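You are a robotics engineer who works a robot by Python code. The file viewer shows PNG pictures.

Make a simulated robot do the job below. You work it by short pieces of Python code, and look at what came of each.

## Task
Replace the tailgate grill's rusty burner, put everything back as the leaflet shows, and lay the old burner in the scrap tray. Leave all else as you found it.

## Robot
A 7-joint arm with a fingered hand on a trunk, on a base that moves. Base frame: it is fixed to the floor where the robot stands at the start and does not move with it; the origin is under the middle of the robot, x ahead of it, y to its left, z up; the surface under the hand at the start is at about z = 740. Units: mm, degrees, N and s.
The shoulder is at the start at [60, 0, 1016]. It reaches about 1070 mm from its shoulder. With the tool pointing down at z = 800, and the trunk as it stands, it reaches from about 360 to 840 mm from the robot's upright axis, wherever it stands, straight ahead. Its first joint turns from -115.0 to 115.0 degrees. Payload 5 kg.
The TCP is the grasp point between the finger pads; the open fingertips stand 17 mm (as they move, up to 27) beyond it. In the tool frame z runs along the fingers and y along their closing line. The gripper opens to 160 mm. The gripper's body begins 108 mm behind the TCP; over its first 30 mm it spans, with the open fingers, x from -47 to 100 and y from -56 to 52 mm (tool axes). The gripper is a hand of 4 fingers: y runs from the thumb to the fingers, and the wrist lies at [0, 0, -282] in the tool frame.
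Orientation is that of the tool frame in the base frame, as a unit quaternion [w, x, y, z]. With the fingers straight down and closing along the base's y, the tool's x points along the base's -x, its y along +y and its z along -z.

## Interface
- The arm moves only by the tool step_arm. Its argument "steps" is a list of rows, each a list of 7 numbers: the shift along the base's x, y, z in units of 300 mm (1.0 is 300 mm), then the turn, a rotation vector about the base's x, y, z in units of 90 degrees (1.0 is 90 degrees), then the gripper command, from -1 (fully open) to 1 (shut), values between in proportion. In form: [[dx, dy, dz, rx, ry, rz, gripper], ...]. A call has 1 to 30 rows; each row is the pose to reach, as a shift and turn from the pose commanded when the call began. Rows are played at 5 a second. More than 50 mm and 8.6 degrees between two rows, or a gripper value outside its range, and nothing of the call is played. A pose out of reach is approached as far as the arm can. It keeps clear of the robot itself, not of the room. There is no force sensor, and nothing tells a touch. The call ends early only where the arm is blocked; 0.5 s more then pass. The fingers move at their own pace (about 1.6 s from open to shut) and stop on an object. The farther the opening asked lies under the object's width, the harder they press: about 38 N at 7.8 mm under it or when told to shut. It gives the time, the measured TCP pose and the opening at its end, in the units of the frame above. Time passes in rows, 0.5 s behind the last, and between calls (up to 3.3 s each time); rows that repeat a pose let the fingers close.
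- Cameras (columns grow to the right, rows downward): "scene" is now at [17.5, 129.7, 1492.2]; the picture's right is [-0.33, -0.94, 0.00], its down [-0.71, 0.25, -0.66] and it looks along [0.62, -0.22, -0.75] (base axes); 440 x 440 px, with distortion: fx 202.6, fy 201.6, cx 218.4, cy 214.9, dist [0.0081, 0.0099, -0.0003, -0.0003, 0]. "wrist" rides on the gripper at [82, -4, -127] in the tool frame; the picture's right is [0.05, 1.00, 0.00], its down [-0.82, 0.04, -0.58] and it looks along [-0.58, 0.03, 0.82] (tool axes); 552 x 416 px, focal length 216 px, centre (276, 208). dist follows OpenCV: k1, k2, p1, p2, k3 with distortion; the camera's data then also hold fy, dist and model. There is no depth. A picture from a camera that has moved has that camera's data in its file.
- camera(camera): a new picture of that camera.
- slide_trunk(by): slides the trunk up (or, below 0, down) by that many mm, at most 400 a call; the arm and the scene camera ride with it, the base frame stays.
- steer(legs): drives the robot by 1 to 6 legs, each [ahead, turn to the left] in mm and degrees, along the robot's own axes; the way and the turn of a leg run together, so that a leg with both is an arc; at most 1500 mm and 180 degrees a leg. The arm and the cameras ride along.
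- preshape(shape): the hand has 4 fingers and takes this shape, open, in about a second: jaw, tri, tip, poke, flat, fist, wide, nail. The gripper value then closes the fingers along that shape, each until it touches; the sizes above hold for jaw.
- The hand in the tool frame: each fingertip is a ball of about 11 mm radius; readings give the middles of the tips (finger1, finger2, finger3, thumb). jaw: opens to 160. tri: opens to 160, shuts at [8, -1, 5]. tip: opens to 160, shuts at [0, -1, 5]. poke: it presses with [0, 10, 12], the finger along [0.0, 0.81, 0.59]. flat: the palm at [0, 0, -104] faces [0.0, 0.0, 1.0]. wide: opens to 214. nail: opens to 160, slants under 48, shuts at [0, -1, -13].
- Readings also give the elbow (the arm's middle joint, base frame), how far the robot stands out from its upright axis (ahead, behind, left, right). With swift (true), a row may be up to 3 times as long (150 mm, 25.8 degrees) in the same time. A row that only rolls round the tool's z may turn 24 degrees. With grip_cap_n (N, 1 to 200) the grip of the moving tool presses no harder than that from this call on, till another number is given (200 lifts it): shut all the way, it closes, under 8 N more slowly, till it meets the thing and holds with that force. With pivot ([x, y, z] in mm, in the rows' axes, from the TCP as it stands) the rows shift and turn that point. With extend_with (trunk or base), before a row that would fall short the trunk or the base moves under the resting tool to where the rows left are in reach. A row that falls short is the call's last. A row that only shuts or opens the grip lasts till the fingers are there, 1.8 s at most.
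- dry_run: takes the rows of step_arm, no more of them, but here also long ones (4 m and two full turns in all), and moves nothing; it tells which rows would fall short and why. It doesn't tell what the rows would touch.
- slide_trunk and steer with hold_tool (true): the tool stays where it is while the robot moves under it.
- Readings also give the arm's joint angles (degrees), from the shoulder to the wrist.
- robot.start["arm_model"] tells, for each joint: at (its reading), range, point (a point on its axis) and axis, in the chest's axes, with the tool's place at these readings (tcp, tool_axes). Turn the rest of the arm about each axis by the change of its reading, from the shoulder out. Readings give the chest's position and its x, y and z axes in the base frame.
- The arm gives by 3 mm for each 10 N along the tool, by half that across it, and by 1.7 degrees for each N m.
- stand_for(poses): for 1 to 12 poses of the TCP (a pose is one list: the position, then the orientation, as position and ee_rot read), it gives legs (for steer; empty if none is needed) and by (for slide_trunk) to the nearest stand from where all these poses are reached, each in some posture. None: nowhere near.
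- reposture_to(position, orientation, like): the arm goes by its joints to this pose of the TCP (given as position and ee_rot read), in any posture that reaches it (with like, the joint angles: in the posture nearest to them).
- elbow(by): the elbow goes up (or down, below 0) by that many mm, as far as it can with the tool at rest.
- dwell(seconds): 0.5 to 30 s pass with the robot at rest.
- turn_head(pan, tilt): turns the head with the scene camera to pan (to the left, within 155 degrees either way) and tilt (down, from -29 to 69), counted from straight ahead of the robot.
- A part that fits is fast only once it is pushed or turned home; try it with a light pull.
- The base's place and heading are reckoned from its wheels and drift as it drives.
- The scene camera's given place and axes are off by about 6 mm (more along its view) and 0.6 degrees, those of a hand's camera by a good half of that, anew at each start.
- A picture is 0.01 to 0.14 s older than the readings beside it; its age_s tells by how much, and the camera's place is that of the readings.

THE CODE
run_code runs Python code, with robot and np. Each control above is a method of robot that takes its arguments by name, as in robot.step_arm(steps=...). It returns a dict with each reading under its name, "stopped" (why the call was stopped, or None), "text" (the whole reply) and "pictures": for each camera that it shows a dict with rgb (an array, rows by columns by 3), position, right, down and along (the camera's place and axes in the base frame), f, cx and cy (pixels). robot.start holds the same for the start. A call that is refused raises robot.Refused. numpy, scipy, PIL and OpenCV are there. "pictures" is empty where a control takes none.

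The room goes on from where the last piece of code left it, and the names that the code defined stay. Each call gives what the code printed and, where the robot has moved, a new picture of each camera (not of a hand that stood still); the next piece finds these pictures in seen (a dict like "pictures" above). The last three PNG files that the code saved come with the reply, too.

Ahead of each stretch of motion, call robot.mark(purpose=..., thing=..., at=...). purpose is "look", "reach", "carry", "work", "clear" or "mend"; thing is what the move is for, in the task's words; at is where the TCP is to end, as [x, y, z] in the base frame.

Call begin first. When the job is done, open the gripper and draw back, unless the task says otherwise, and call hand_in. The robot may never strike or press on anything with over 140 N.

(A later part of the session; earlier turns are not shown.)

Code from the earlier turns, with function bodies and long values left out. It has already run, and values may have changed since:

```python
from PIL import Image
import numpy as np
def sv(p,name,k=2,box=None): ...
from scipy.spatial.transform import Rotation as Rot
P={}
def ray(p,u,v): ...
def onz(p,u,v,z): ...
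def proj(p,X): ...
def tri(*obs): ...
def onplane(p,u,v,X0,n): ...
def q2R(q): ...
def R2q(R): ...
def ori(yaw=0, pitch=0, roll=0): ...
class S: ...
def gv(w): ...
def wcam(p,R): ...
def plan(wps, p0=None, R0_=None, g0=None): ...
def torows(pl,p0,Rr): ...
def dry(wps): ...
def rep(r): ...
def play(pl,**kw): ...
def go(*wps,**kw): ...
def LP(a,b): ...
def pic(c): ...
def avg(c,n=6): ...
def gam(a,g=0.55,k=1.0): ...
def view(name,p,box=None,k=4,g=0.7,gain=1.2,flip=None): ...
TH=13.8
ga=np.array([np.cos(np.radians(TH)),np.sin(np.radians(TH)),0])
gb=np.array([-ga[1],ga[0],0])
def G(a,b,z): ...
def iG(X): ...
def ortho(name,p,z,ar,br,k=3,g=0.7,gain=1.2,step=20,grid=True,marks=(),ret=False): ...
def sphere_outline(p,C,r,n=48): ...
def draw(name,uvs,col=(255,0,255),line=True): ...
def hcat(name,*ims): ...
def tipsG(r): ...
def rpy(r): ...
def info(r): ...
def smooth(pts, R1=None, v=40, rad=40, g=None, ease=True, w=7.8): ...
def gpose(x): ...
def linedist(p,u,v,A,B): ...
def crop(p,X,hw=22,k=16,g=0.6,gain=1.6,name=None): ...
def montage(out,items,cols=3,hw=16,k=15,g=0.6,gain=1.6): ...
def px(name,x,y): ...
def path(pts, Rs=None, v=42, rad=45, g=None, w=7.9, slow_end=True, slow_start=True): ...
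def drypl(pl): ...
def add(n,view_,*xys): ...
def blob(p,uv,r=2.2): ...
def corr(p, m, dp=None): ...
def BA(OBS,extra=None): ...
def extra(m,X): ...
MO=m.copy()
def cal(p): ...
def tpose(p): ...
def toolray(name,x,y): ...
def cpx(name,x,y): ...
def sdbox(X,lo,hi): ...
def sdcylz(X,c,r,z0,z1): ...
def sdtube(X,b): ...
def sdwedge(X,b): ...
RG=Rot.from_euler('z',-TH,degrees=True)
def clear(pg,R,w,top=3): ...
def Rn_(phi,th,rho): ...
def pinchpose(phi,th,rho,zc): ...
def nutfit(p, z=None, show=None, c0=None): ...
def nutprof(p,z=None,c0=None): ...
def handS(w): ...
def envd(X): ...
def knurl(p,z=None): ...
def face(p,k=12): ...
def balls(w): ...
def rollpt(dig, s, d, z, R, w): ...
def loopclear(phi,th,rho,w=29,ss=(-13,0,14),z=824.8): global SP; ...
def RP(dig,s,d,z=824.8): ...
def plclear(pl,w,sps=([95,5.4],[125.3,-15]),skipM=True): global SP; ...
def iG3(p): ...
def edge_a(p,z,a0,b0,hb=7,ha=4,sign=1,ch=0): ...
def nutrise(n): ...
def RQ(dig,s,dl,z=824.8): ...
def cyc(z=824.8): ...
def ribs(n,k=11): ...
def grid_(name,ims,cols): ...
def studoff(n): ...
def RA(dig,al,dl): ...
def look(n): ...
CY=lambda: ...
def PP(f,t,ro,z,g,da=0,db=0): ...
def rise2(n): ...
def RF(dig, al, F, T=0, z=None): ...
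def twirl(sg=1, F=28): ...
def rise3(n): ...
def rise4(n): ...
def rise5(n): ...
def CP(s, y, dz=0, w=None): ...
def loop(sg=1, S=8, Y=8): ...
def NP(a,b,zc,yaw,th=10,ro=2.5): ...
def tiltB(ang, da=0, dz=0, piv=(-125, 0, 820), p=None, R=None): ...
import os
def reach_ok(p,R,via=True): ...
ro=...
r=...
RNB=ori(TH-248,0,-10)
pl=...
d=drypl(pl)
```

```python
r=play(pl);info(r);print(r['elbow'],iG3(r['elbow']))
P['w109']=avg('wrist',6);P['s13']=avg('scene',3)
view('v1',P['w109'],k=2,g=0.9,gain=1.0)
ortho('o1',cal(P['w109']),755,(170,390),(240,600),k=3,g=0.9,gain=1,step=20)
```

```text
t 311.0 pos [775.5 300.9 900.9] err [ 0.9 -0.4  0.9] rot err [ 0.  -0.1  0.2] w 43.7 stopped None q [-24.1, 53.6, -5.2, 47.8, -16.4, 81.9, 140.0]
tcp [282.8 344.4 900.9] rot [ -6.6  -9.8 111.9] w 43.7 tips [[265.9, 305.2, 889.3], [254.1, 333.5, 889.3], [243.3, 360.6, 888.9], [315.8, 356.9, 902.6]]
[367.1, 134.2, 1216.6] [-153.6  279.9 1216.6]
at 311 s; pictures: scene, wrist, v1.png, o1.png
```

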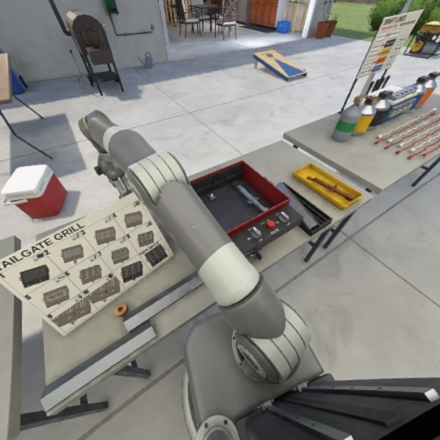

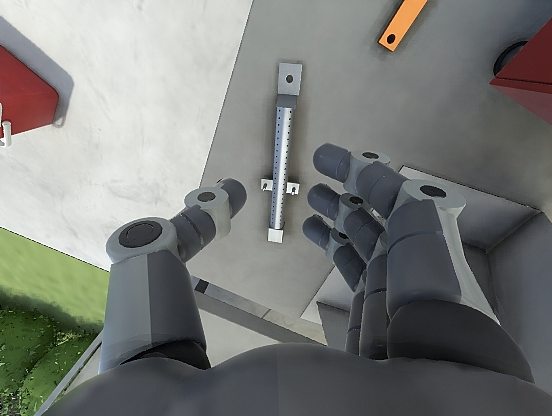

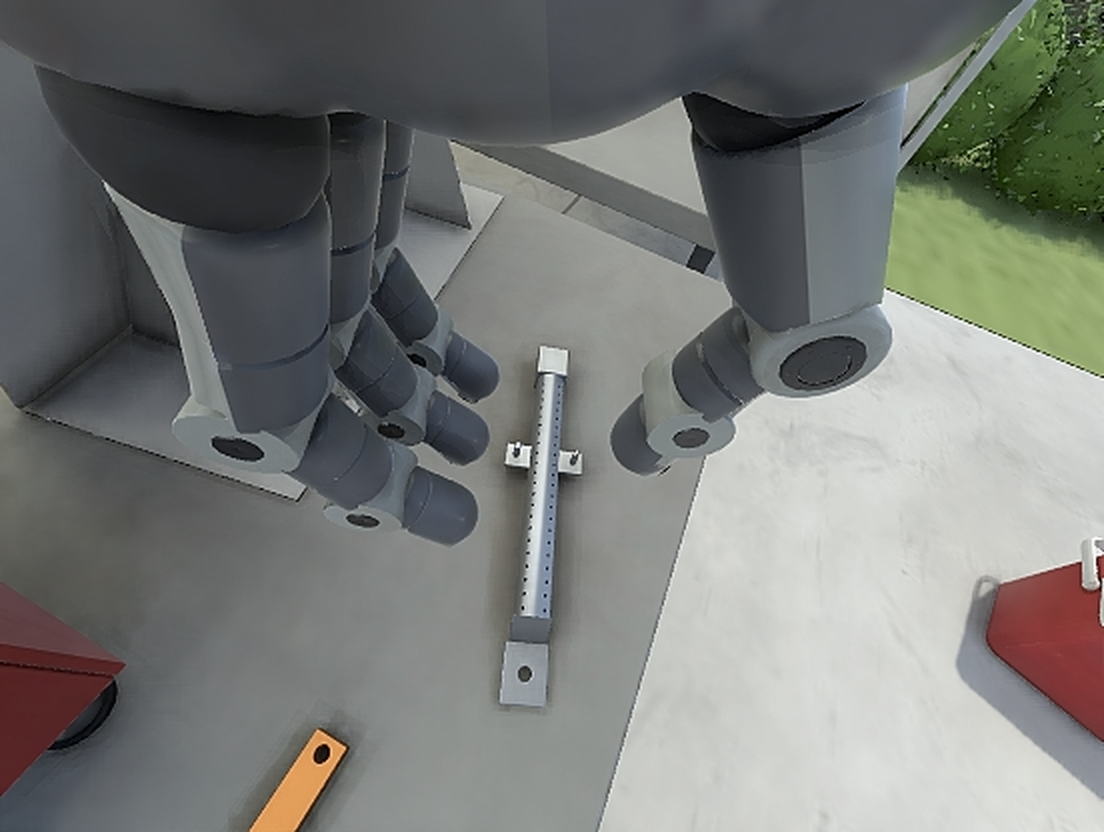

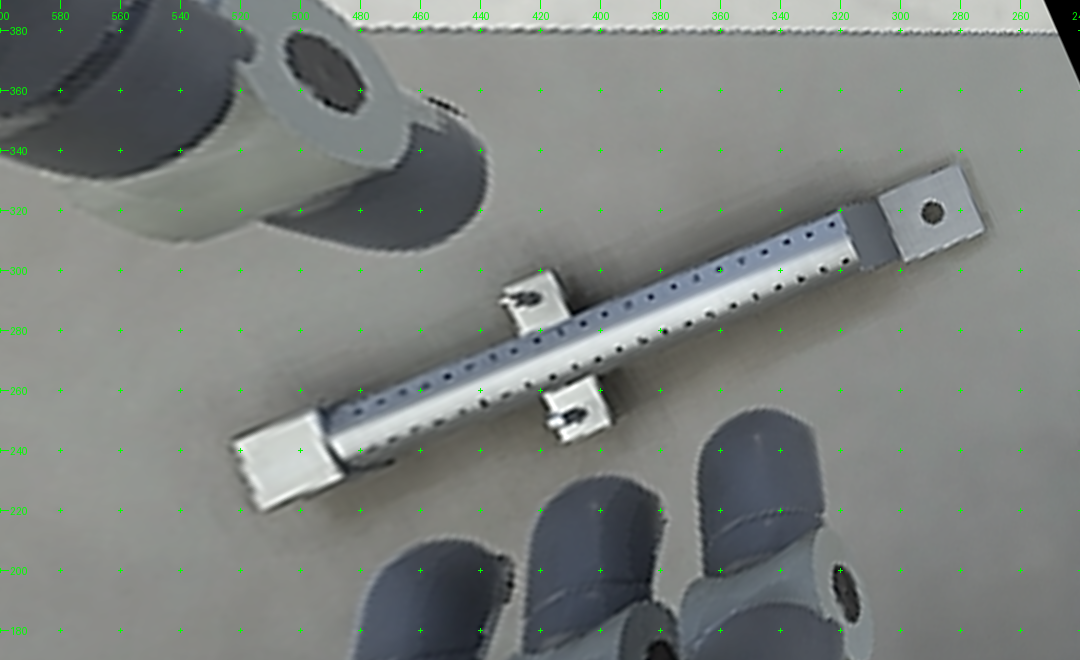

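```python
for ro in (0,-2,-4,-6,-8):
    print(ro,dry([dict(p=G(291,364,800),R=ori(TH-248,0,ro)),dict(p=G(291,364,757))]).split('\n')[0][:150])
S_=np.array([60,0,1016.]);E_=np.array(r['elbow']);W_=np.array(r['position'])+q2R(r['ee_rot']).apply([0,0,-282]);l1,l2=np.linalg.norm(E_-S_),np.linalg.norm(W_-E_);print(l1,l2)
for ro in (-4,-6,-8,-10):
    W=G(291,364,758)+ori(TH-248,0,ro).apply([0,0,-282]);D=np.linalg.norm(W-S_);u=(W-S_)/D;x=(l1*l1-l2*l2+D*D)/2/D;h=np.sqrt(max(l1*l1-x*x,0));up=np.array([0,0,1.])-u*u[2];up/=np.linalg.norm(up);E=S_+u*x+up*h
    e,w=iG3(E),iG3(W);t=(95-e[0])/(w[0]-e[0]);print(ro,round(D),e.round(),w.round(),(e+(w-e)*t).round())
```

```text
0 would fall short: row 1, 2 (row 1: the arm is stretched; short by 12.0 mm and 1.0 degrees; no clear posture reaches the last pose from here; it does w
-2 every row is in reach
-4 every row is in reach
-6 every row is in reach
-8 every row is in reach
390.5898232161201 395.22930816005237
-4 769 [-110.  289. 1109.] [ 273.  357. 1039.] [  95.  325. 1072.]
-6 759 [-115.  287. 1129.] [ 264.  353. 1038.] [  95.  324. 1079.]
-8 749 [-120.  285. 1145.] [ 255.  349. 1037.] [  95.  322. 1083.]
-10 740 [-125.  283. 1158.] [ 246.  346. 1036.] [  95.  320. 1085.]
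at 311 s; pictures: scene, wrist
```

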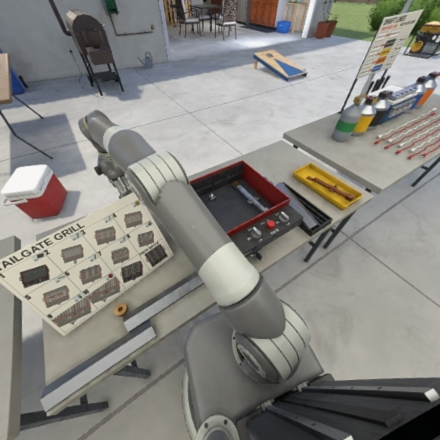

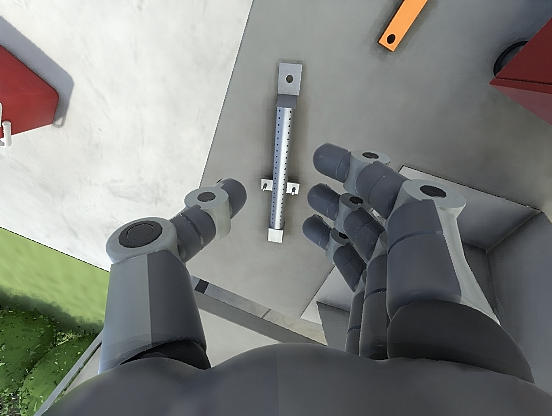

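```python
RNB=ori(TH-248,0,-5.5)
r=play(path([G(289,363,790)],Rs=[RNB],v=32));info(r);print(iG3(r['elbow']),r['chest_position'] if 'chest_position' in r else '')
P['w110']=avg('wrist',6);P['s14']=avg('scene',3)
view('v2',P['s14'],box=(40,90,240,290),k=5,g=1,gain=1)
ortho('o1',cal(P['w110']),752,(200,360),(260,540),k=4,g=0.9,gain=1,step=20)
e,w=iG3(r['elbow']),iG3(np.array(r['position'])+q2R(r['ee_rot']).apply([0,0,-282]));print((e+(w-e)*(95-e[0])/(w[0]-e[0])).round(),iG3(cal(P['w110'])['position']))
```

```text
t 312.9 pos [776.5 321.  789.9] err [-0.6  0.5 -0.1] rot err [-0.2 -0.   0.3] w 43.7 stopped None q [-25.9, 66.4, -6.4, 38.9, -16.5, 82.4, 141.7]
tcp [288.6 363.7 789.9] rot [ -3.8  -5.1 112.2] w 43.7 tips [[271.0, 324.1, 780.9], [259.2, 352.4, 780.8], [248.2, 379.4, 780.3], [321.6, 376.2, 788.7]]
[-120.6  296.6 1138. ] 
[  95.  329. 1100.] [315.5 282.3 918.9]
at 313 s; pictures: scene, wrist, v2.png, o1.png
```

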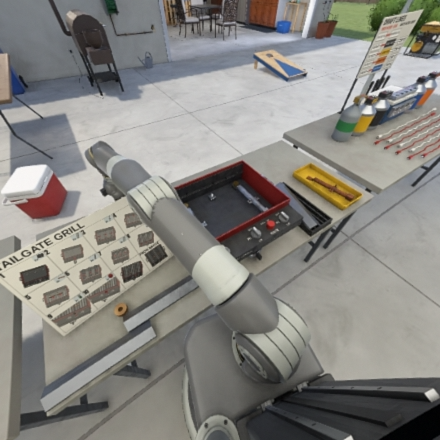

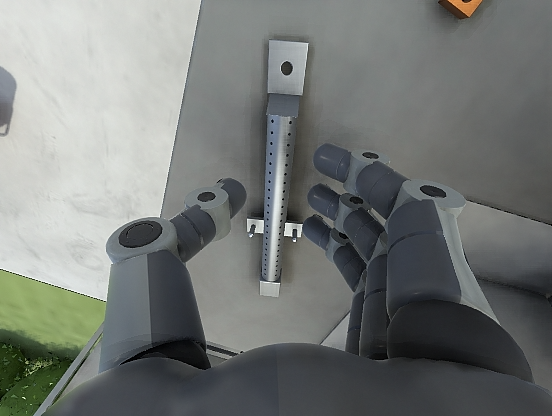

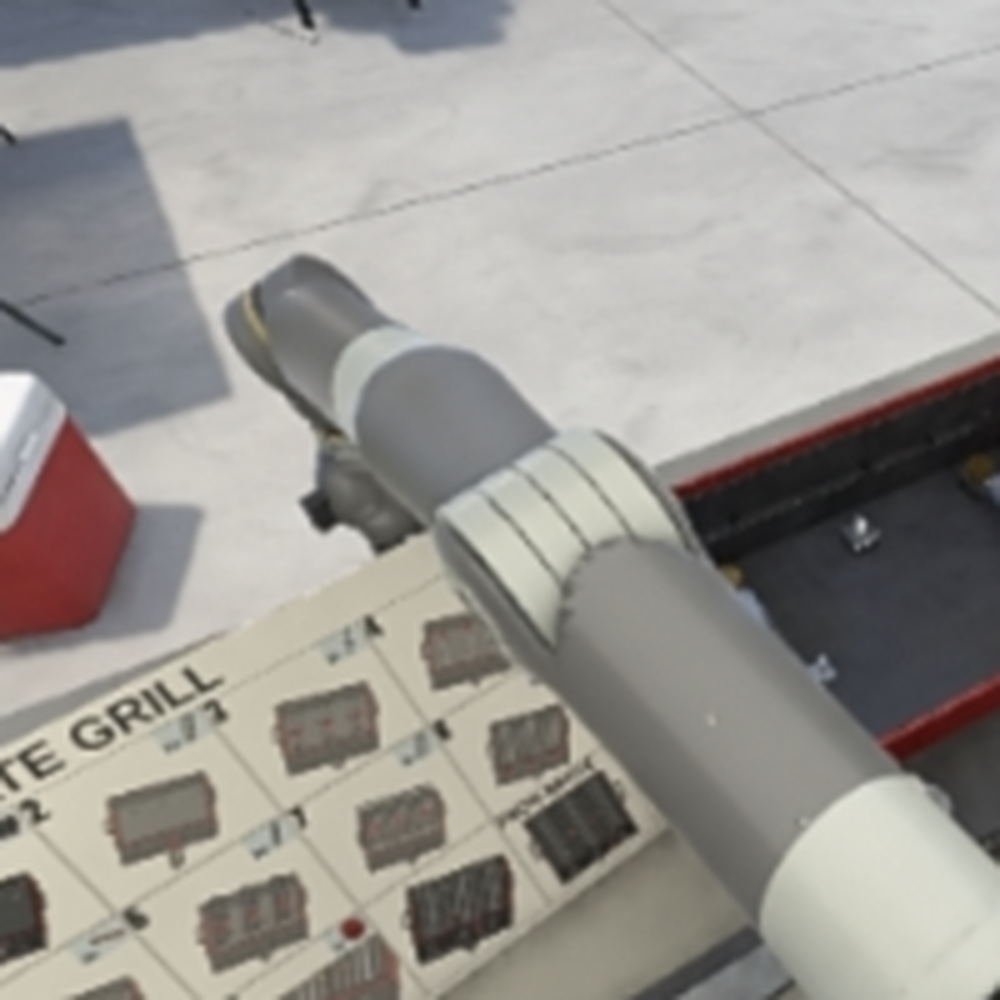

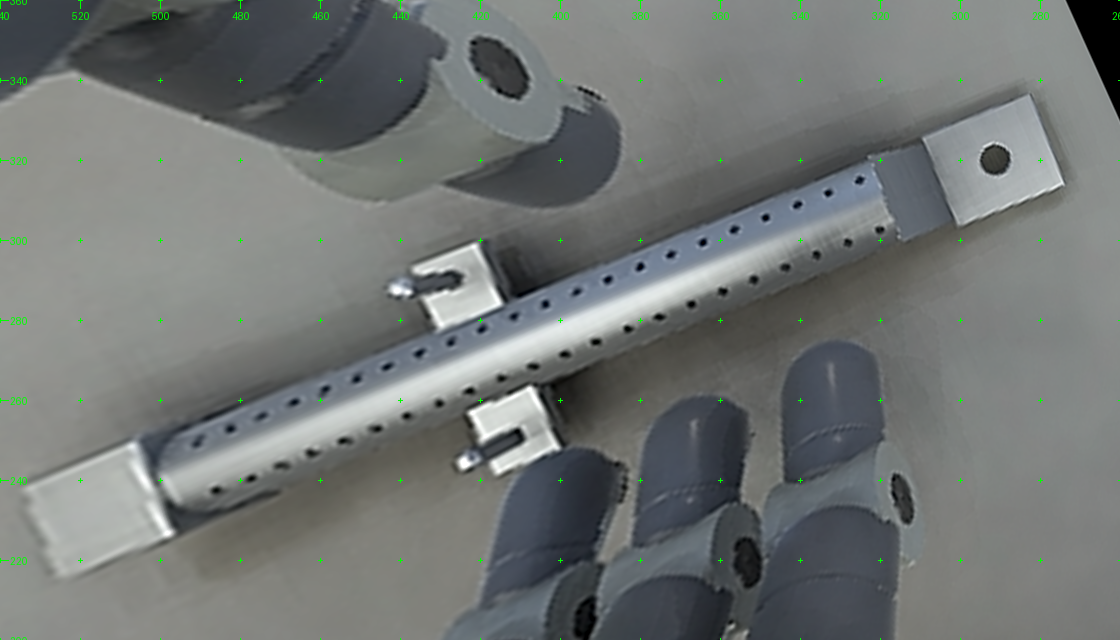

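```python
RNB=ori(TH-248.5,0,-4);pNB=G(289,363.4,758.3)
pl=path([pNB],Rs=[RNB],v=13,g=gv(34));print(drypl(pl))
r=play(pl);info(r);print(iG3(r['elbow']))
r=go(dict(g=1,gnow=True,n=1),grip_cap_n=38);info(r);P['w111']=avg('wrist',4)
robot.mark(purpose='carry',thing='new burner',at=G(33,-2,870).tolist())
r=play(path([pNB+[0,0,25]-2*ga],v=10));info(r);P['w112']=avg('wrist',6)
ims=[]
for n in ['w111','w112','w106']:
    view('vt',P[n],box=(206,70,346,400),k=3,g=0.7,gain=1.2);ims.append(Image.open('vt.png').copy())
os.remove('vt.png');hcat('o1',*ims)
```

```text
every row is in reach
t 314.3 pos [776.6 320.2 759.9] err [-0.4 -0.6  1.6] rot err [-0.1 -0.1  0.1] w 33.2 stopped None q [-25.9, 69.9, -6.6, 36.5, -16.3, 82.8, 142.2]
tcp [288.5 362.9 759.9] rot [ -2.8  -3.9 111.6] w 33.2 tips [[273.5, 325.3, 752.1], [264.7, 352.7, 751.6], [252.9, 381.2, 752.2], [316.6, 373.1, 758.4]]
[-114.5  296.1 1110.8]
t 315.6 pos [776.  321.1 759.9] err [-1.   0.3  1.6] rot err [-0.1 -0.1  0.1] w 17.2 stopped None q [-25.8, 69.9, -6.6, 36.6, -16.2, 82.7, 142.2]
tcp [288.1 363.9 759.9] rot [ -2.8  -3.9 111.6] w 17.2 tips [[285.2, 330.1, 752.9], [273.5, 358.0, 753.1], [263.3, 386.4, 752.7], [310.5, 372.4, 757.0]]
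t 317.1 pos [776.1 321.  784. ] err [1.1 0.6 0.7] rot err [-0.1 -0.2  0.1] w 17.7 stopped None q [-26.1, 68.0, -7.1, 36.7, -16.8, 84.9, 141.4]
tcp [288.2 363.8 784. ] rot [ -2.9  -3.9 111.6] w 17.7 tips [[285.3, 330.0, 777.0], [273.6, 357.8, 777.2], [263.2, 385.3, 775.9], [309.1, 371.7, 783.0]]
at 317 s; pictures: scene, wrist, o1.png
```

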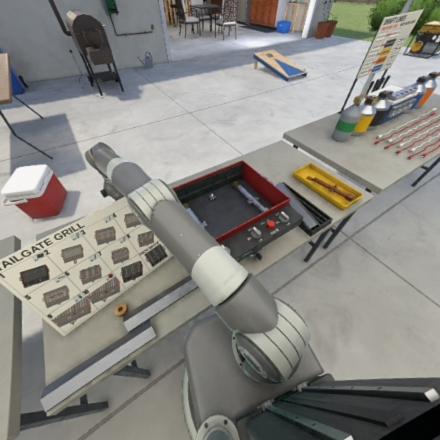

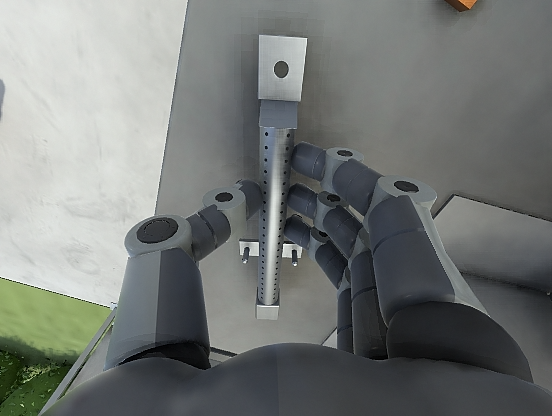

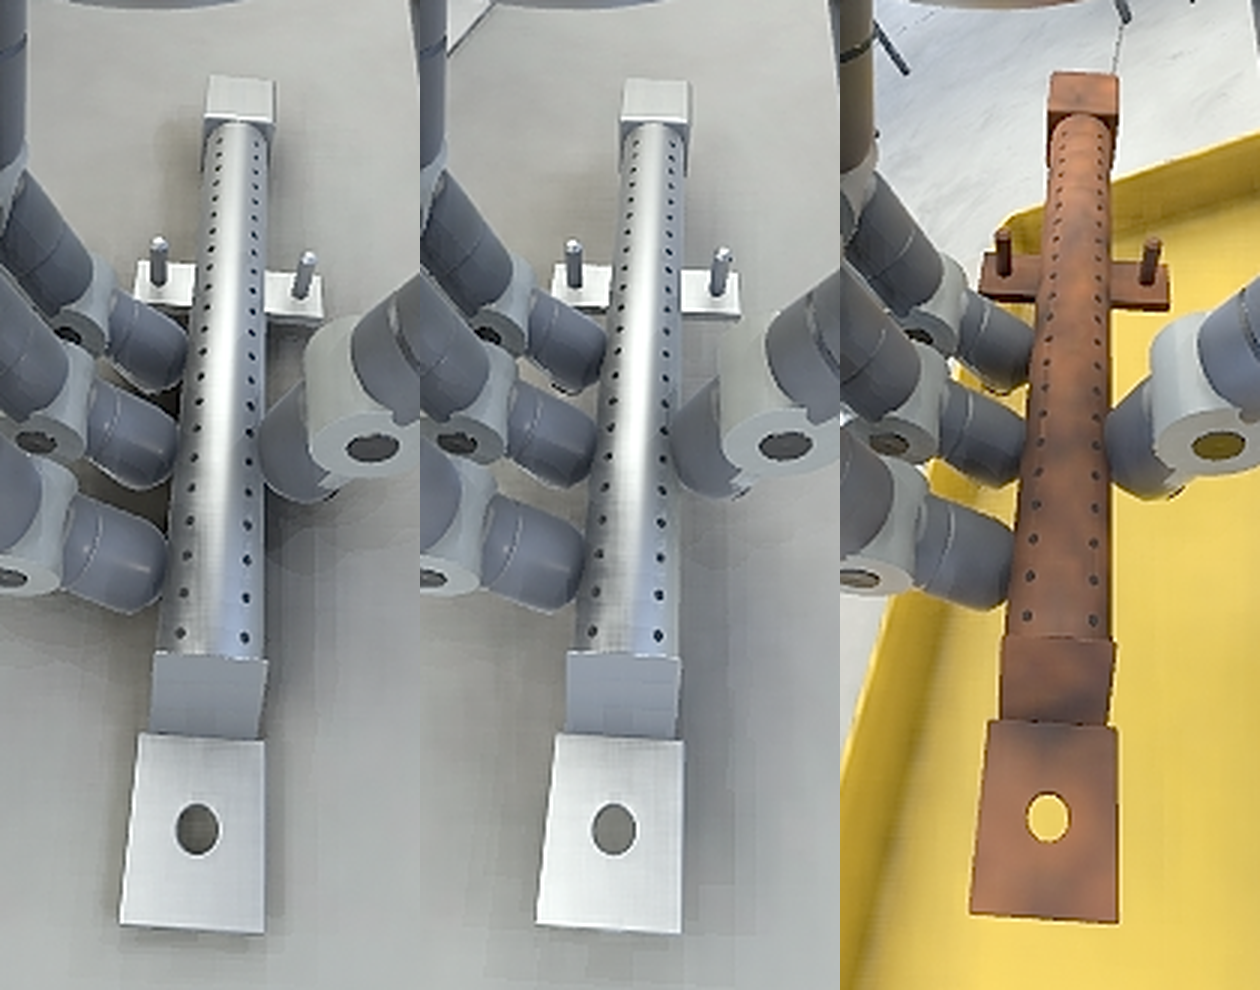

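```python
P['w112']=avg('wrist',16)
view('va',P['w102'],box=(236,85,326,185),k=10,g=0.6,gain=1.5);view('vb',P['w112'],box=(236,85,326,185),k=10,g=0.9,gain=1.0)
hcat('o1',Image.open('va.png'),Image.open('vb.png'))
view('vc',P['w102'],box=(236,275,316,390),k=9,g=0.6,gain=1.5);view('vd',P['w112'],box=(236,275,316,390),k=9,g=0.9,gain=1.0)
hcat('o2',Image.open('vc.png'),Image.open('vd.png'))
for n in 'abcd': os.remove('v%s.png'%n)
```

```text
at 317 s; pictures: o1.png, o2.png
```

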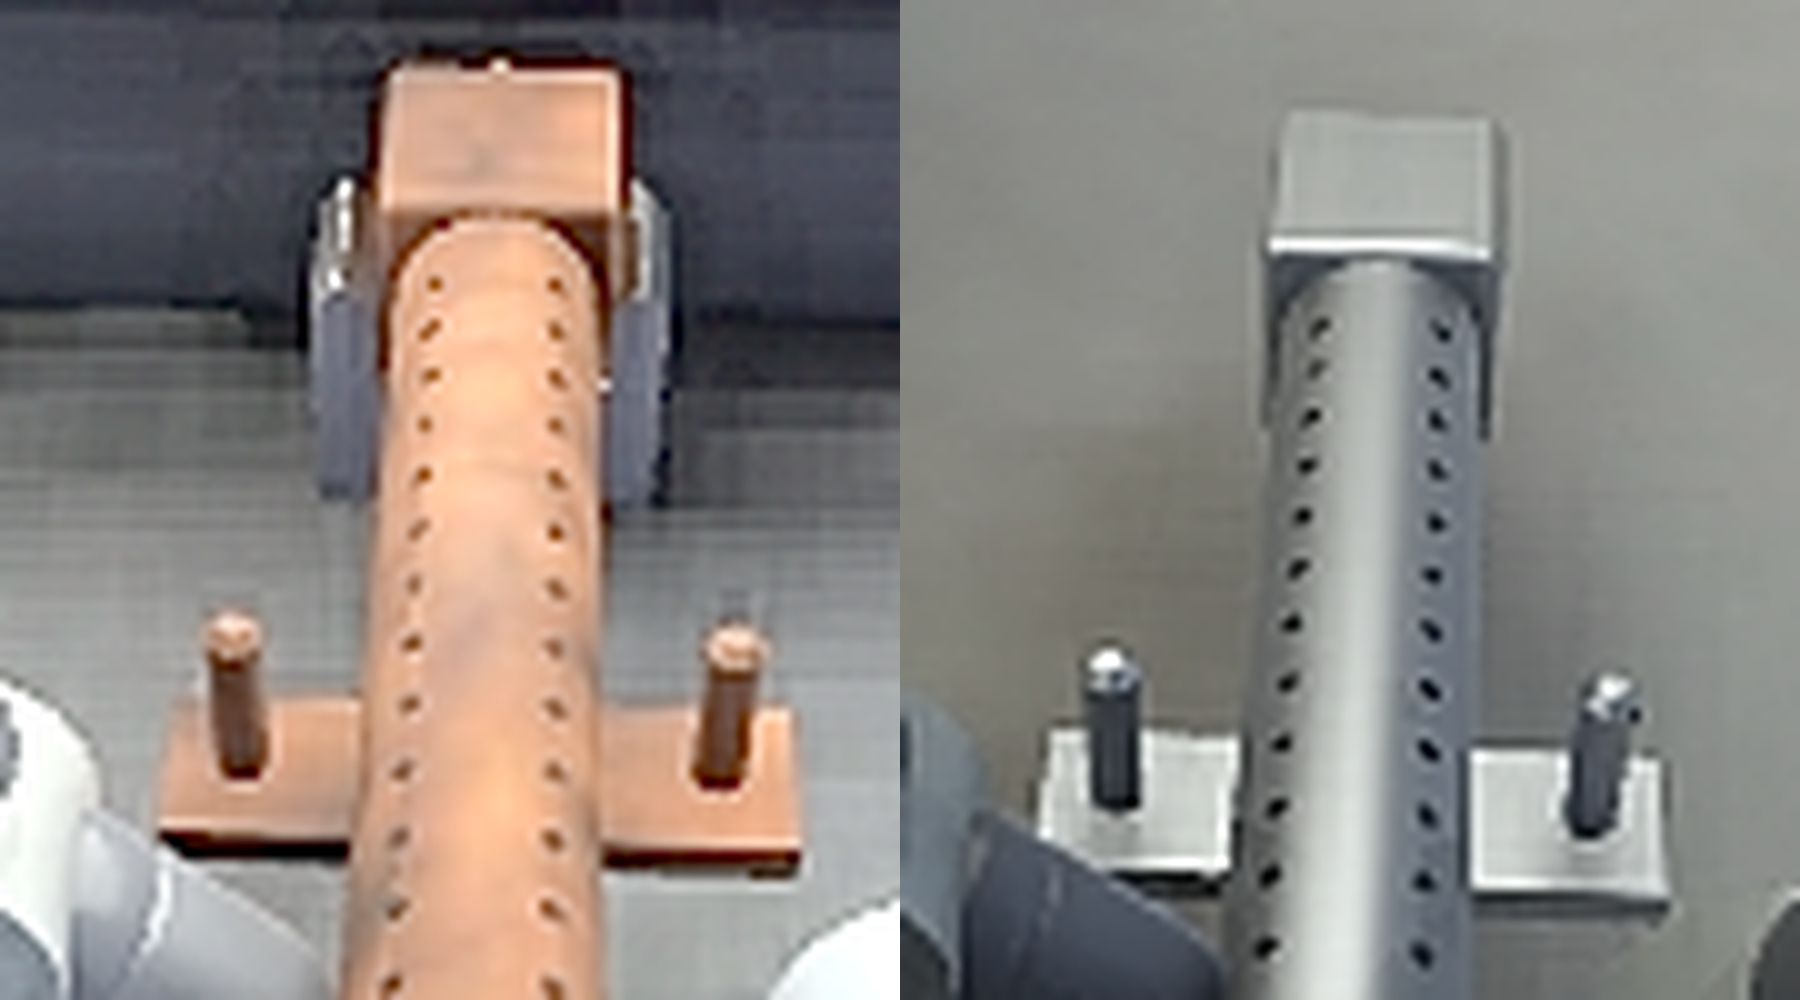

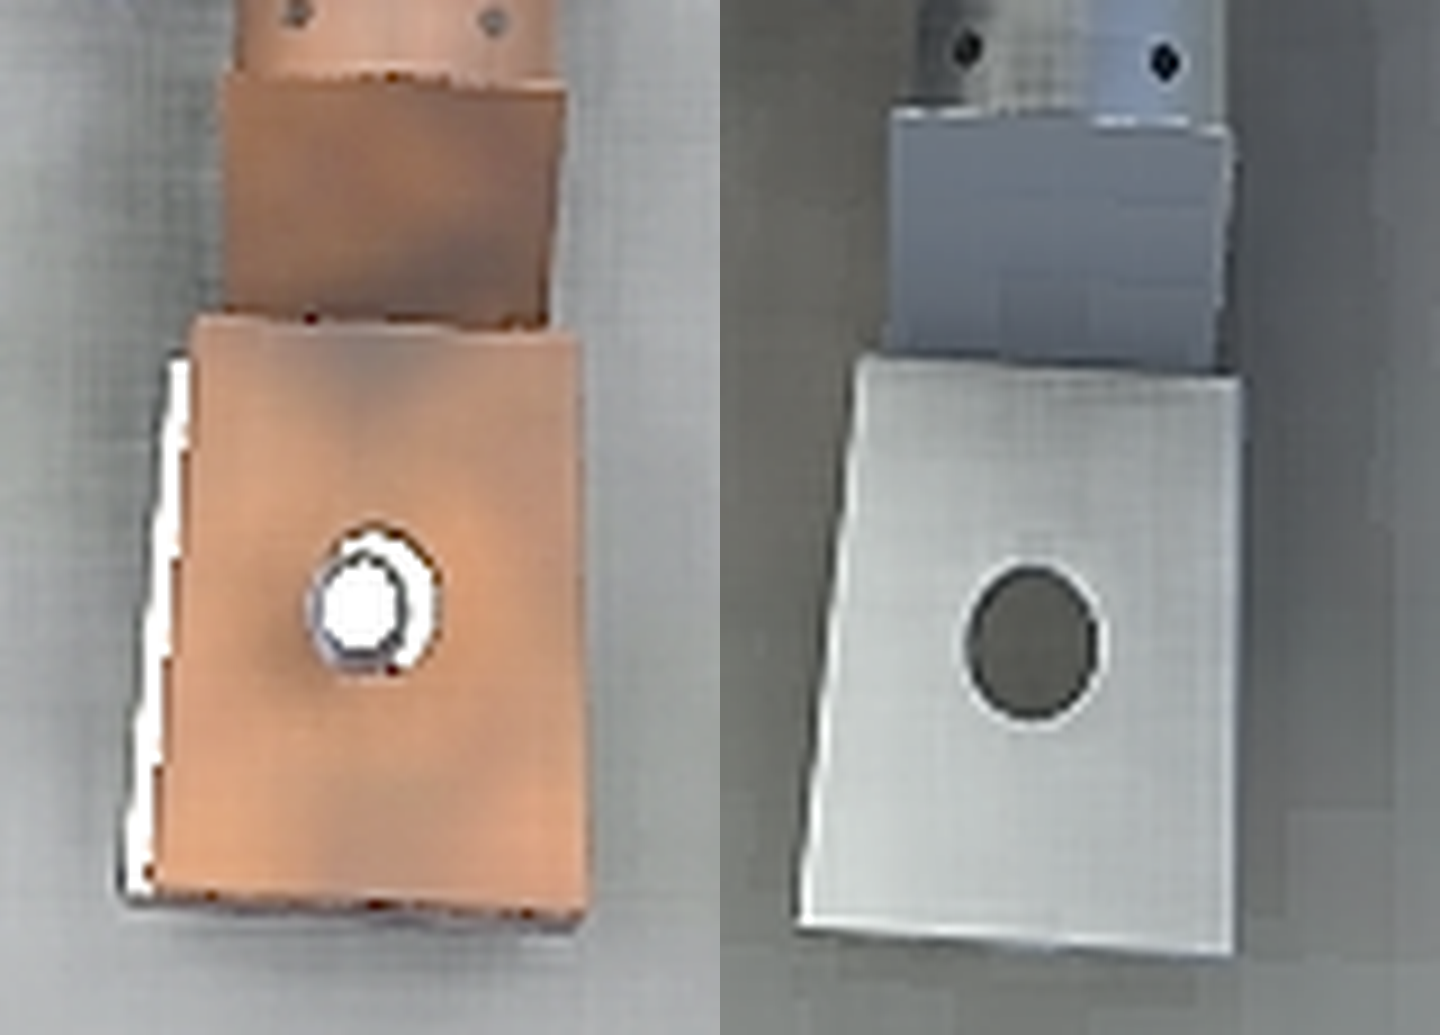

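```python
from scipy.optimize import least_squares
C1=[((500,212),(482,252),833.5),((507,67),(491,115),833.5),((435,283),(420,326),829),((555,284),(541,331),829),((398,839),(370,876),829),((550,839),(523,880),829),((394,909),(367,945),829),((550,909),(521,953),829),((233,636),(212,668),836),((733,650),(712,698),836),((803,850),(768,892),821)]
C2=[((296,13),(247,48),829),((492,21),(445,62),829),((222,76),(170,108),831),((567,92),(512,128),831),((196,316),(138,355),815.5),((583,338),(527,381),815.5),((156,888),(78,927),815.5),((590,912),(514,954),815.5),((374,598),(312,642),815.5)]
MX=[];UV=[]
for cs,va,vb in ((C1,'va','vb'),(C2,'vc','vd')):
    for a_,b_,z in cs:
        p,u,v=px(va,*a_);MX.append(onz(cal(p),u,v,z));UV.append(px(vb,*b_)[1:])
MX=np.array(MX);UV=np.array(UV);print(np.array([iG3(x) for x in MX]).round(1).tolist())
p102,R102=tpose(P['w102'])
def camat(p,R): return corr(dict(wcam(p,R),rgb=None),MO)
def f(x):
    return (proj(camat(p102+x[:3],Rot.from_rotvec(np.radians(x[3:]))*R102),MX)-UV).ravel()
s=least_squares(f,np.zeros(6));print(s.x.round(2),np.abs(s.fun).max().round(2),s.fun.std().round(2))
pSeat,RSeat=p102+s.x[:3],Rot.from_rotvec(np.radians(s.x[3:]))*R102
print(iG3(p102),iG3(pSeat),np.degrees((RG*RSeat*ori(TH-180).inv()*RG.inv()).as_rotvec()).round(2))
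# fixed things seen in the same picture
for nm,v_,xy,z in [('stud top','vc',(357,608),824),('cheekL rear top','va',(335,290),828),('cheekR rear top','va',(645,295),828),('cheekL foot','va',(345,497),796),('cheekR foot','va',(633,503),796)]:
    p,u,v=px(v_,*xy);print(nm,iG3(onz(cal(p),u,v,z)).round(1))
```

```text
[[-100.5, 1.6, 833.5], [-129.9, 2.1, 833.5], [-94.9, -4.8, 829.0], [-95.1, 7.4, 829.0], [-14.8, -5.5, 829.0], [-15.2, 6.8, 829.0], [-7.0, -5.5, 829.0], [-7.4, 6.7, 829.0], [-30.8, -19.8, 836.0], [-30.4, 21.4, 836.0], [-22.8, 28.9, 821.0], [72.4, -6.1, 829.0], [72.4, 6.4, 829.0], [77.1, -10.4, 831.0], [77.3, 10.9, 831.0], [88.0, -12.2, 815.5], [88.4, 12.9, 815.5], [117.6, -11.9, 815.5], [117.7, 12.5, 815.5], [103.2, -0.1, 815.5]]
[-2.6  2.1  2.   1.5  1.1  0.6] 0.59 0.32
[ 27.4  -4.1 825.8] [ 25.4  -1.4 827.7] [1.7 0.5 0.1]
stud top [104.3  -1.  824. ]
cheekL rear top [-94.9 -15.1 828. ]
cheekR rear top [-95.   16.7 828. ]
cheekL foot [-104.8  -15.4  796. ]
cheekR foot [-104.7   18.4  796. ]
at 317 s; pictures: none, as the robot has not moved
```

```python
pB=pSeat+1.8*ga-1.1*gb;RB=RSeat;sB=iG3(pB);print(sB)
robot.mark(purpose='carry',thing='new burner',at=pB.tolist())
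pl=path([G(280,352,935),G(245,150,948),G(sB[0]+7,sB[1],948),G(sB[0]+7,sB[1],872)],Rs=[ori(TH-248.5,0,-9),ori(TH-238,0,-4),RB,RB],v=44,rad=45);d=drypl(pl);print(len(pl),d)
for p,R,g in pl: print(iG3(p).round(0),[iG3(p+R.apply(q)).round(0).tolist() for q in ([-162,-3.5,23],[95,-3.5,14])])
```

```text
[ 27.2  -2.5 827.7]
20 every row is in reach
[286. 362. 798.] [[232.0, 515.0, 776.0], [325.0, 276.0, 785.0]]
[285. 360. 829.] [[231.0, 513.0, 806.0], [324.0, 273.0, 815.0]]
[283. 357. 872.] [[229.0, 510.0, 849.0], [323.0, 270.0, 858.0]]
[280. 349. 914.] [[227.0, 503.0, 892.0], [320.0, 263.0, 900.0]]
[274. 315. 937.] [[216.0, 467.0, 914.0], [316.0, 230.0, 924.0]]
[266. 273. 940.] [[202.0, 422.0, 917.0], [312.0, 190.0, 927.0]]
[259. 230. 943.] [[189.0, 376.0, 920.0], [308.0, 149.0, 929.0]]
[251. 188. 946.] [[175.0, 331.0, 923.0], [303.0, 108.0, 932.0]]
[234. 150. 947.] [[151.0, 288.0, 925.0], [290.0, 72.0, 934.0]]
[213. 127. 948.] [[111.0, 253.0, 925.0], [279.0, 58.0, 934.0]]
[185. 107. 948.] [[67.0, 218.0, 925.0], [259.0, 47.0, 934.0]]
[157.  86. 948.] [[25.0, 180.0, 925.0], [239.0, 37.0, 934.0]]
[129.  66. 948.] [[-15.0, 141.0, 925.0], [216.0, 28.0, 934.0]]
[101.  46. 948.] [[-52.0, 101.0, 925.0], [192.0, 20.0, 934.0]]
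[ 73.  25. 948.] [[-86.0, 59.0, 926.0], [167.0, 12.0, 934.0]]
[ 51.  10. 946.] [[-110.0, 22.0, 924.0], [146.0, 9.0, 931.0]]
[ 35.  -2. 922.] [[-127.0, 2.0, 900.0], [130.0, 2.0, 907.0]]
[ 34.  -3. 894.] [[-128.0, 1.0, 872.0], [129.0, 2.0, 879.0]]
[ 34.  -3. 878.] [[-128.0, 1.0, 857.0], [129.0, 2.0, 864.0]]
[ 34.  -3. 872.] [[-128.0, 1.0, 850.0], [129.0, 2.0, 857.0]]
at 317 s; pictures: scene, wrist
```

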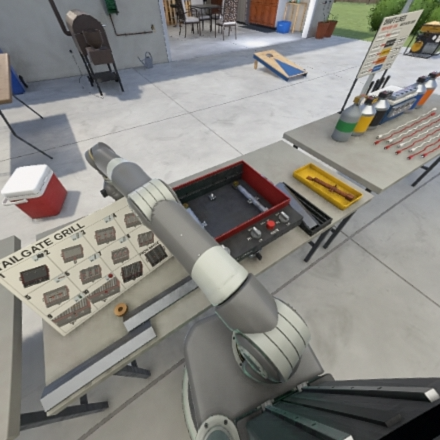

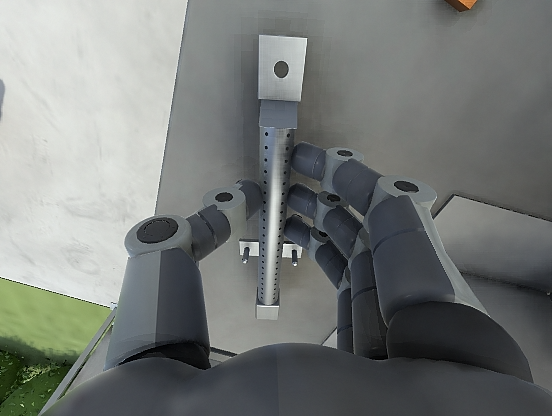

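```python
r=play(pl);info(r);P['w113']=avg('wrist',10)
view('v1',P['w113'],k=2,g=0.6,gain=1.3)
view('va',P['w113'],box=(236,85,326,185),k=8,g=0.6,gain=1.4);view('vb',P['w112'],box=(236,85,326,185),k=8,g=0.9,gain=1.0)
hcat('o1',Image.open('va.png'),Image.open('vb.png'));os.remove('va.png');os.remove('vb.png')
```

```text
t 321.6 pos [617.6 -95.2 872. ] err [0.8 0.1 0. ] rot err [ 0.3  0.2 -0.2] w 17.6 stopped None q [13.3, 28.9, 3.7, 94.4, -18.9, 68.3, 47.5]
tcp [ 35.   -2.6 872. ] rot [  0.9  -3.2 180. ] w 17.6 tips [[65.2, -18.0, 865.2], [35.0, -18.6, 865.7], [5.6, -18.2, 864.8], [35.3, 19.8, 870.2]]
at 322 s; pictures: scene, wrist, v1.png, o1.png
```

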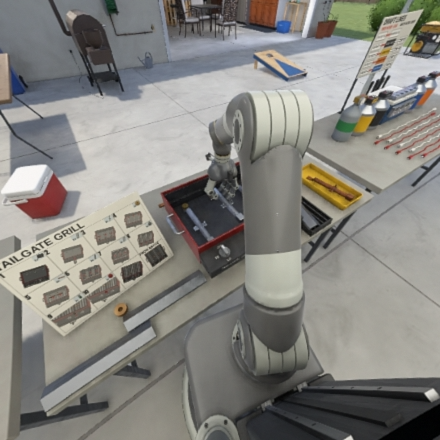

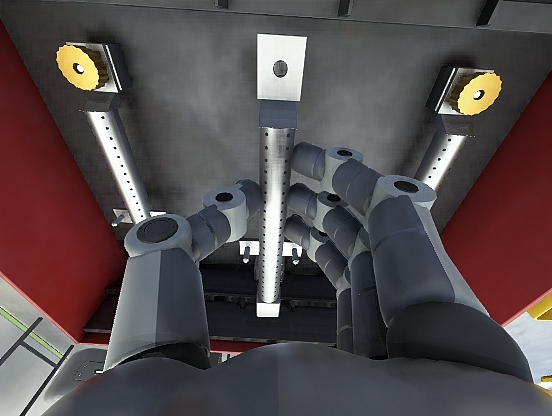

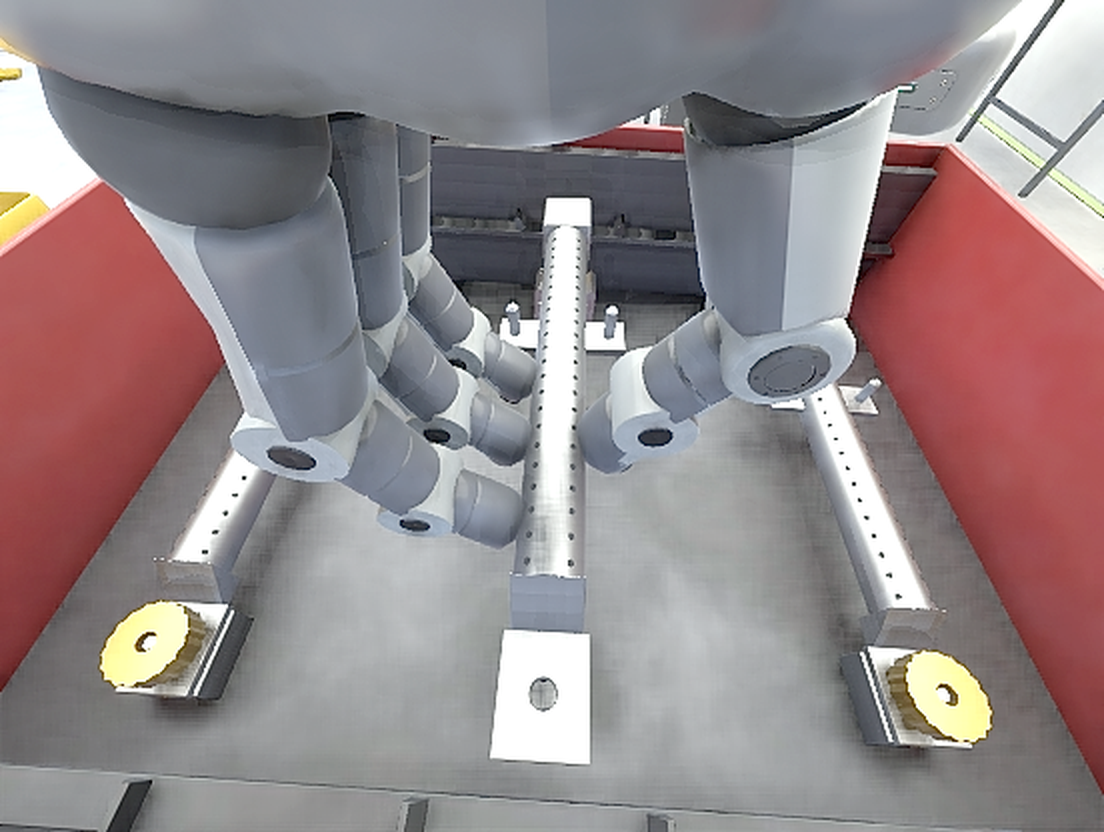

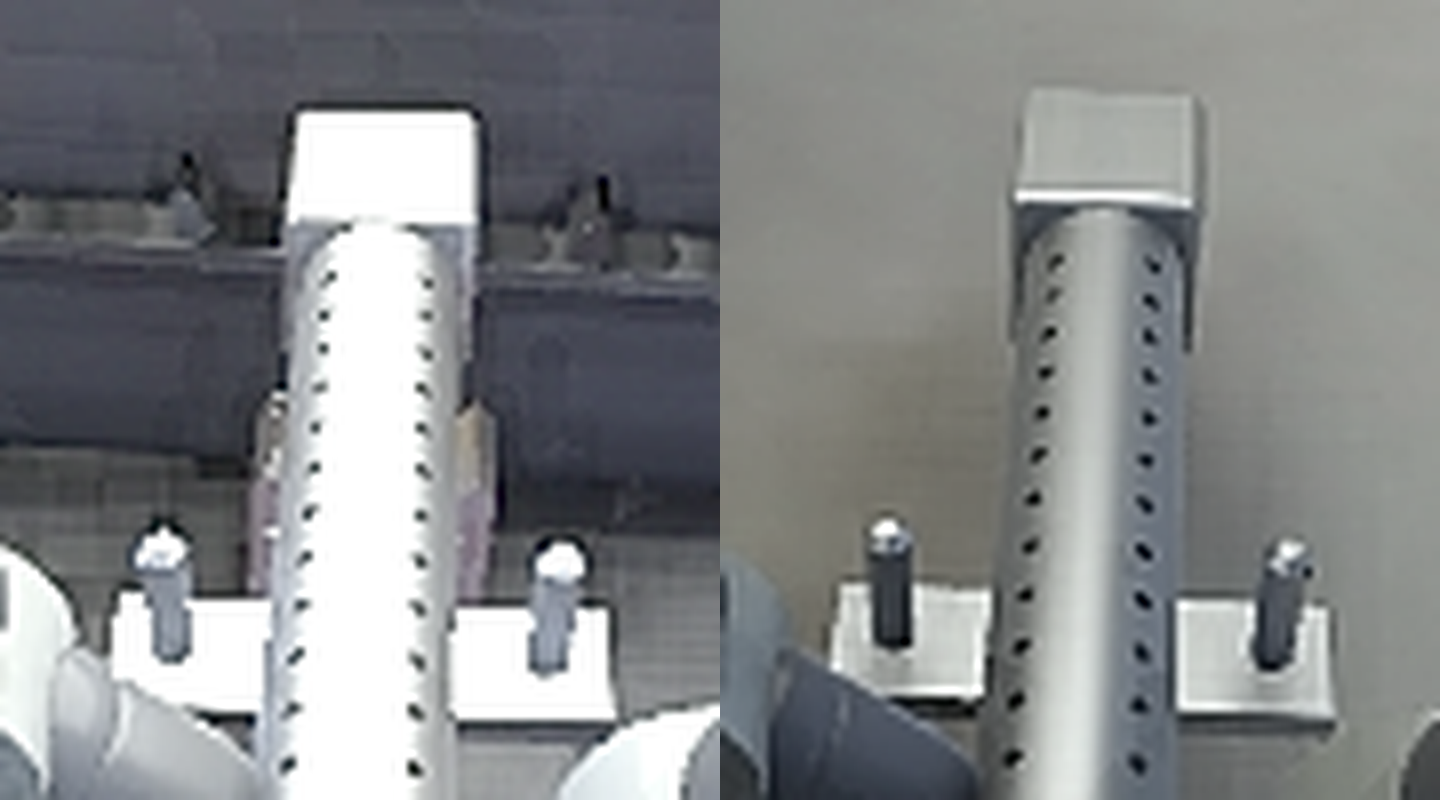

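```python
view('vd',P['w113'],box=(236,275,316,390),k=9,g=1.3,gain=1.0);view('vb',P['w113'],box=(236,85,326,185),k=10,g=1.3,gain=1.0)
```

```text
at 322 s; pictures: vd.png, vb.png
```

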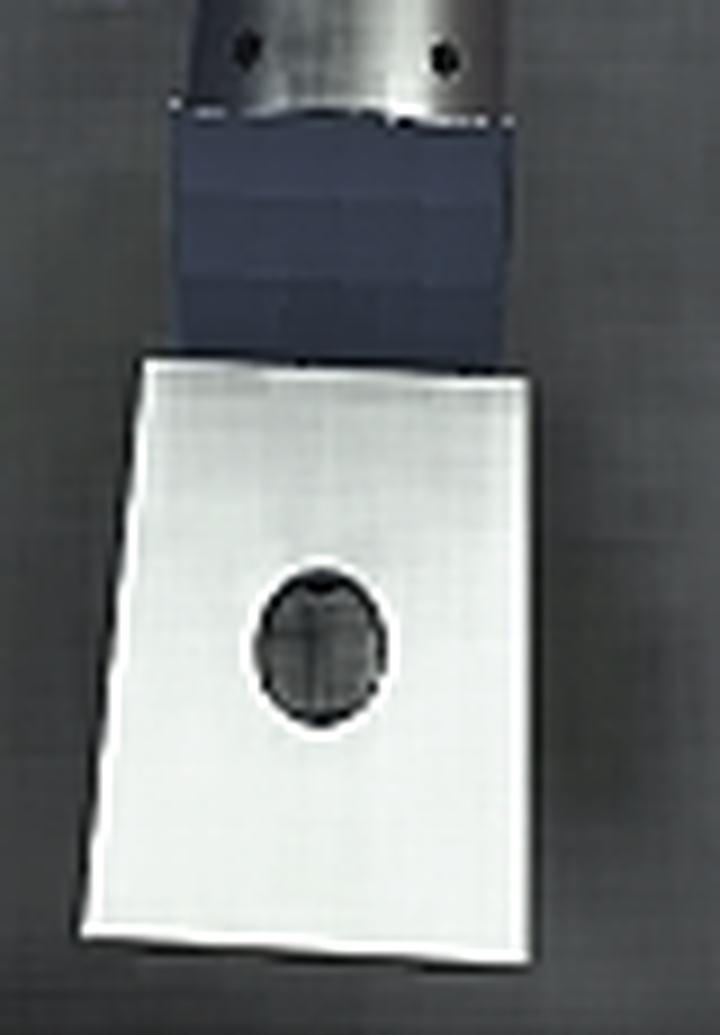

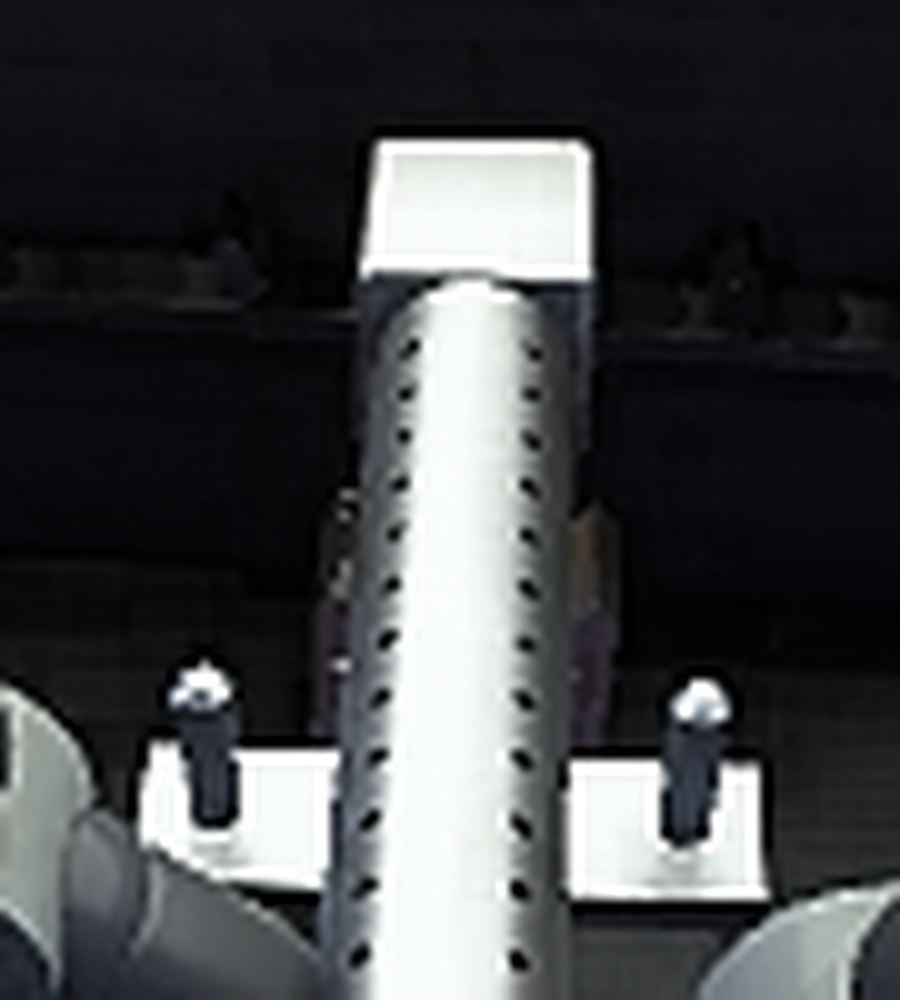

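```python
N1=[(477,277),(483,142),(412,347),(534,353),(367,886),(520,888),(362,957),(518,959),(202,688),(702,705),(768,900)]
N2=[(247,49),(445,60),(172,106),(512,124),(144,359),(530,378),(81,936),(529,963),(321,648)]
UV=np.array([px('vb',*q)[1:] for q in N1]+[px('vd',*q)[1:] for q in N2])
s=least_squares(f,np.zeros(6));print(s.x.round(2),np.abs(s.fun).max().round(2),s.fun.std().round(2))
pSeat,RSeat=p102+s.x[:3],Rot.from_rotvec(np.radians(s.x[3:]))*R102
pB=pSeat+1.8*ga-1.1*gb;RB=RSeat
print(iG3(pB),np.degrees((RG*RSeat*ori(TH-180).inv()*RG.inv()).as_rotvec()).round(2))
MT=RB.inv().apply(MX+1.8*ga-1.1*gb-pB)   # burner points in the tool frame
pS,RS,_=tiltB(4.1,19,1.2)
TB=lambda a,da=0,dz=0: tiltB(a,da,dz,piv=(125,0,831),p=pS,R=RS)
pl=[TB(-6,-12,18),TB(-6.2,-11,8),TB(-6.2,-8,2),TB(-6.2,-3,0),TB(-5.5,0,0),TB(-4.4,0,0),TB(-3.8,0,0)]
for p,R,g in pl: print(iG3(p).round(1),[iG3(p+R.apply(MT[i])).round(1).tolist() for i in (1,17)])
r=play(pl);info(r);P['w114']=avg('wrist',10)
view('vb',P['w114'],box=(236,85,326,185),k=8,g=0.8,gain=1.3);view('va',P['w105'],box=(236,75,326,175),k=8,g=0.6,gain=1.4)
hcat('o1',Image.open('vb.png'),Image.open('va.png'));os.remove('va.png');os.remove('vb.png')
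```

```text
[-2.7  2.2  2.4 -0.1  1.8  0.3] 0.87 0.32
[ 27.1  -2.4 828.2] [ 0.3  1.5 -0.1]
[ 34.5  -2.4 866.5] [[-120.4, 1.0, 877.0], [126.3, -13.0, 850.8]]
[ 35.6  -2.4 856.8] [[-119.3, 1.0, 867.8], [127.3, -13.0, 840.8]]
[ 38.6  -2.4 850.8] [[-116.3, 1.0, 861.8], [130.3, -13.0, 834.8]]
[ 43.6  -2.4 848.8] [[-111.3, 1.0, 859.8], [135.3, -13.0, 832.8]]
[ 46.4  -2.4 847.8] [[-108.6, 1.0, 857.0], [138.3, -13.0, 832.9]]
[ 46.1  -2.4 846.3] [[-109.1, 1.0, 852.5], [138.3, -13.0, 833.2]]
[ 45.9  -2.4 845.5] [[-109.3, 1.0, 850.0], [138.2, -13.0, 833.3]]
t 323.3 pos [628.1 -92.8 848.1] err [-0.1 -0.4  2.6] rot err [ 0.1  0.  -0. ] w 17.6 stopped None q [12.5, 32.0, 4.6, 93.2, -21.2, 65.9, 51.5]
tcp [ 45.8  -2.8 848.1] rot [  1.9  -0.6 179.9] w 17.6 tips [[75.9, -18.4, 841.4], [45.7, -19.0, 842.3], [16.1, -18.0, 843.1], [46.1, 19.5, 845.6]]
at 323 s; pictures: scene, wrist, o1.png
```

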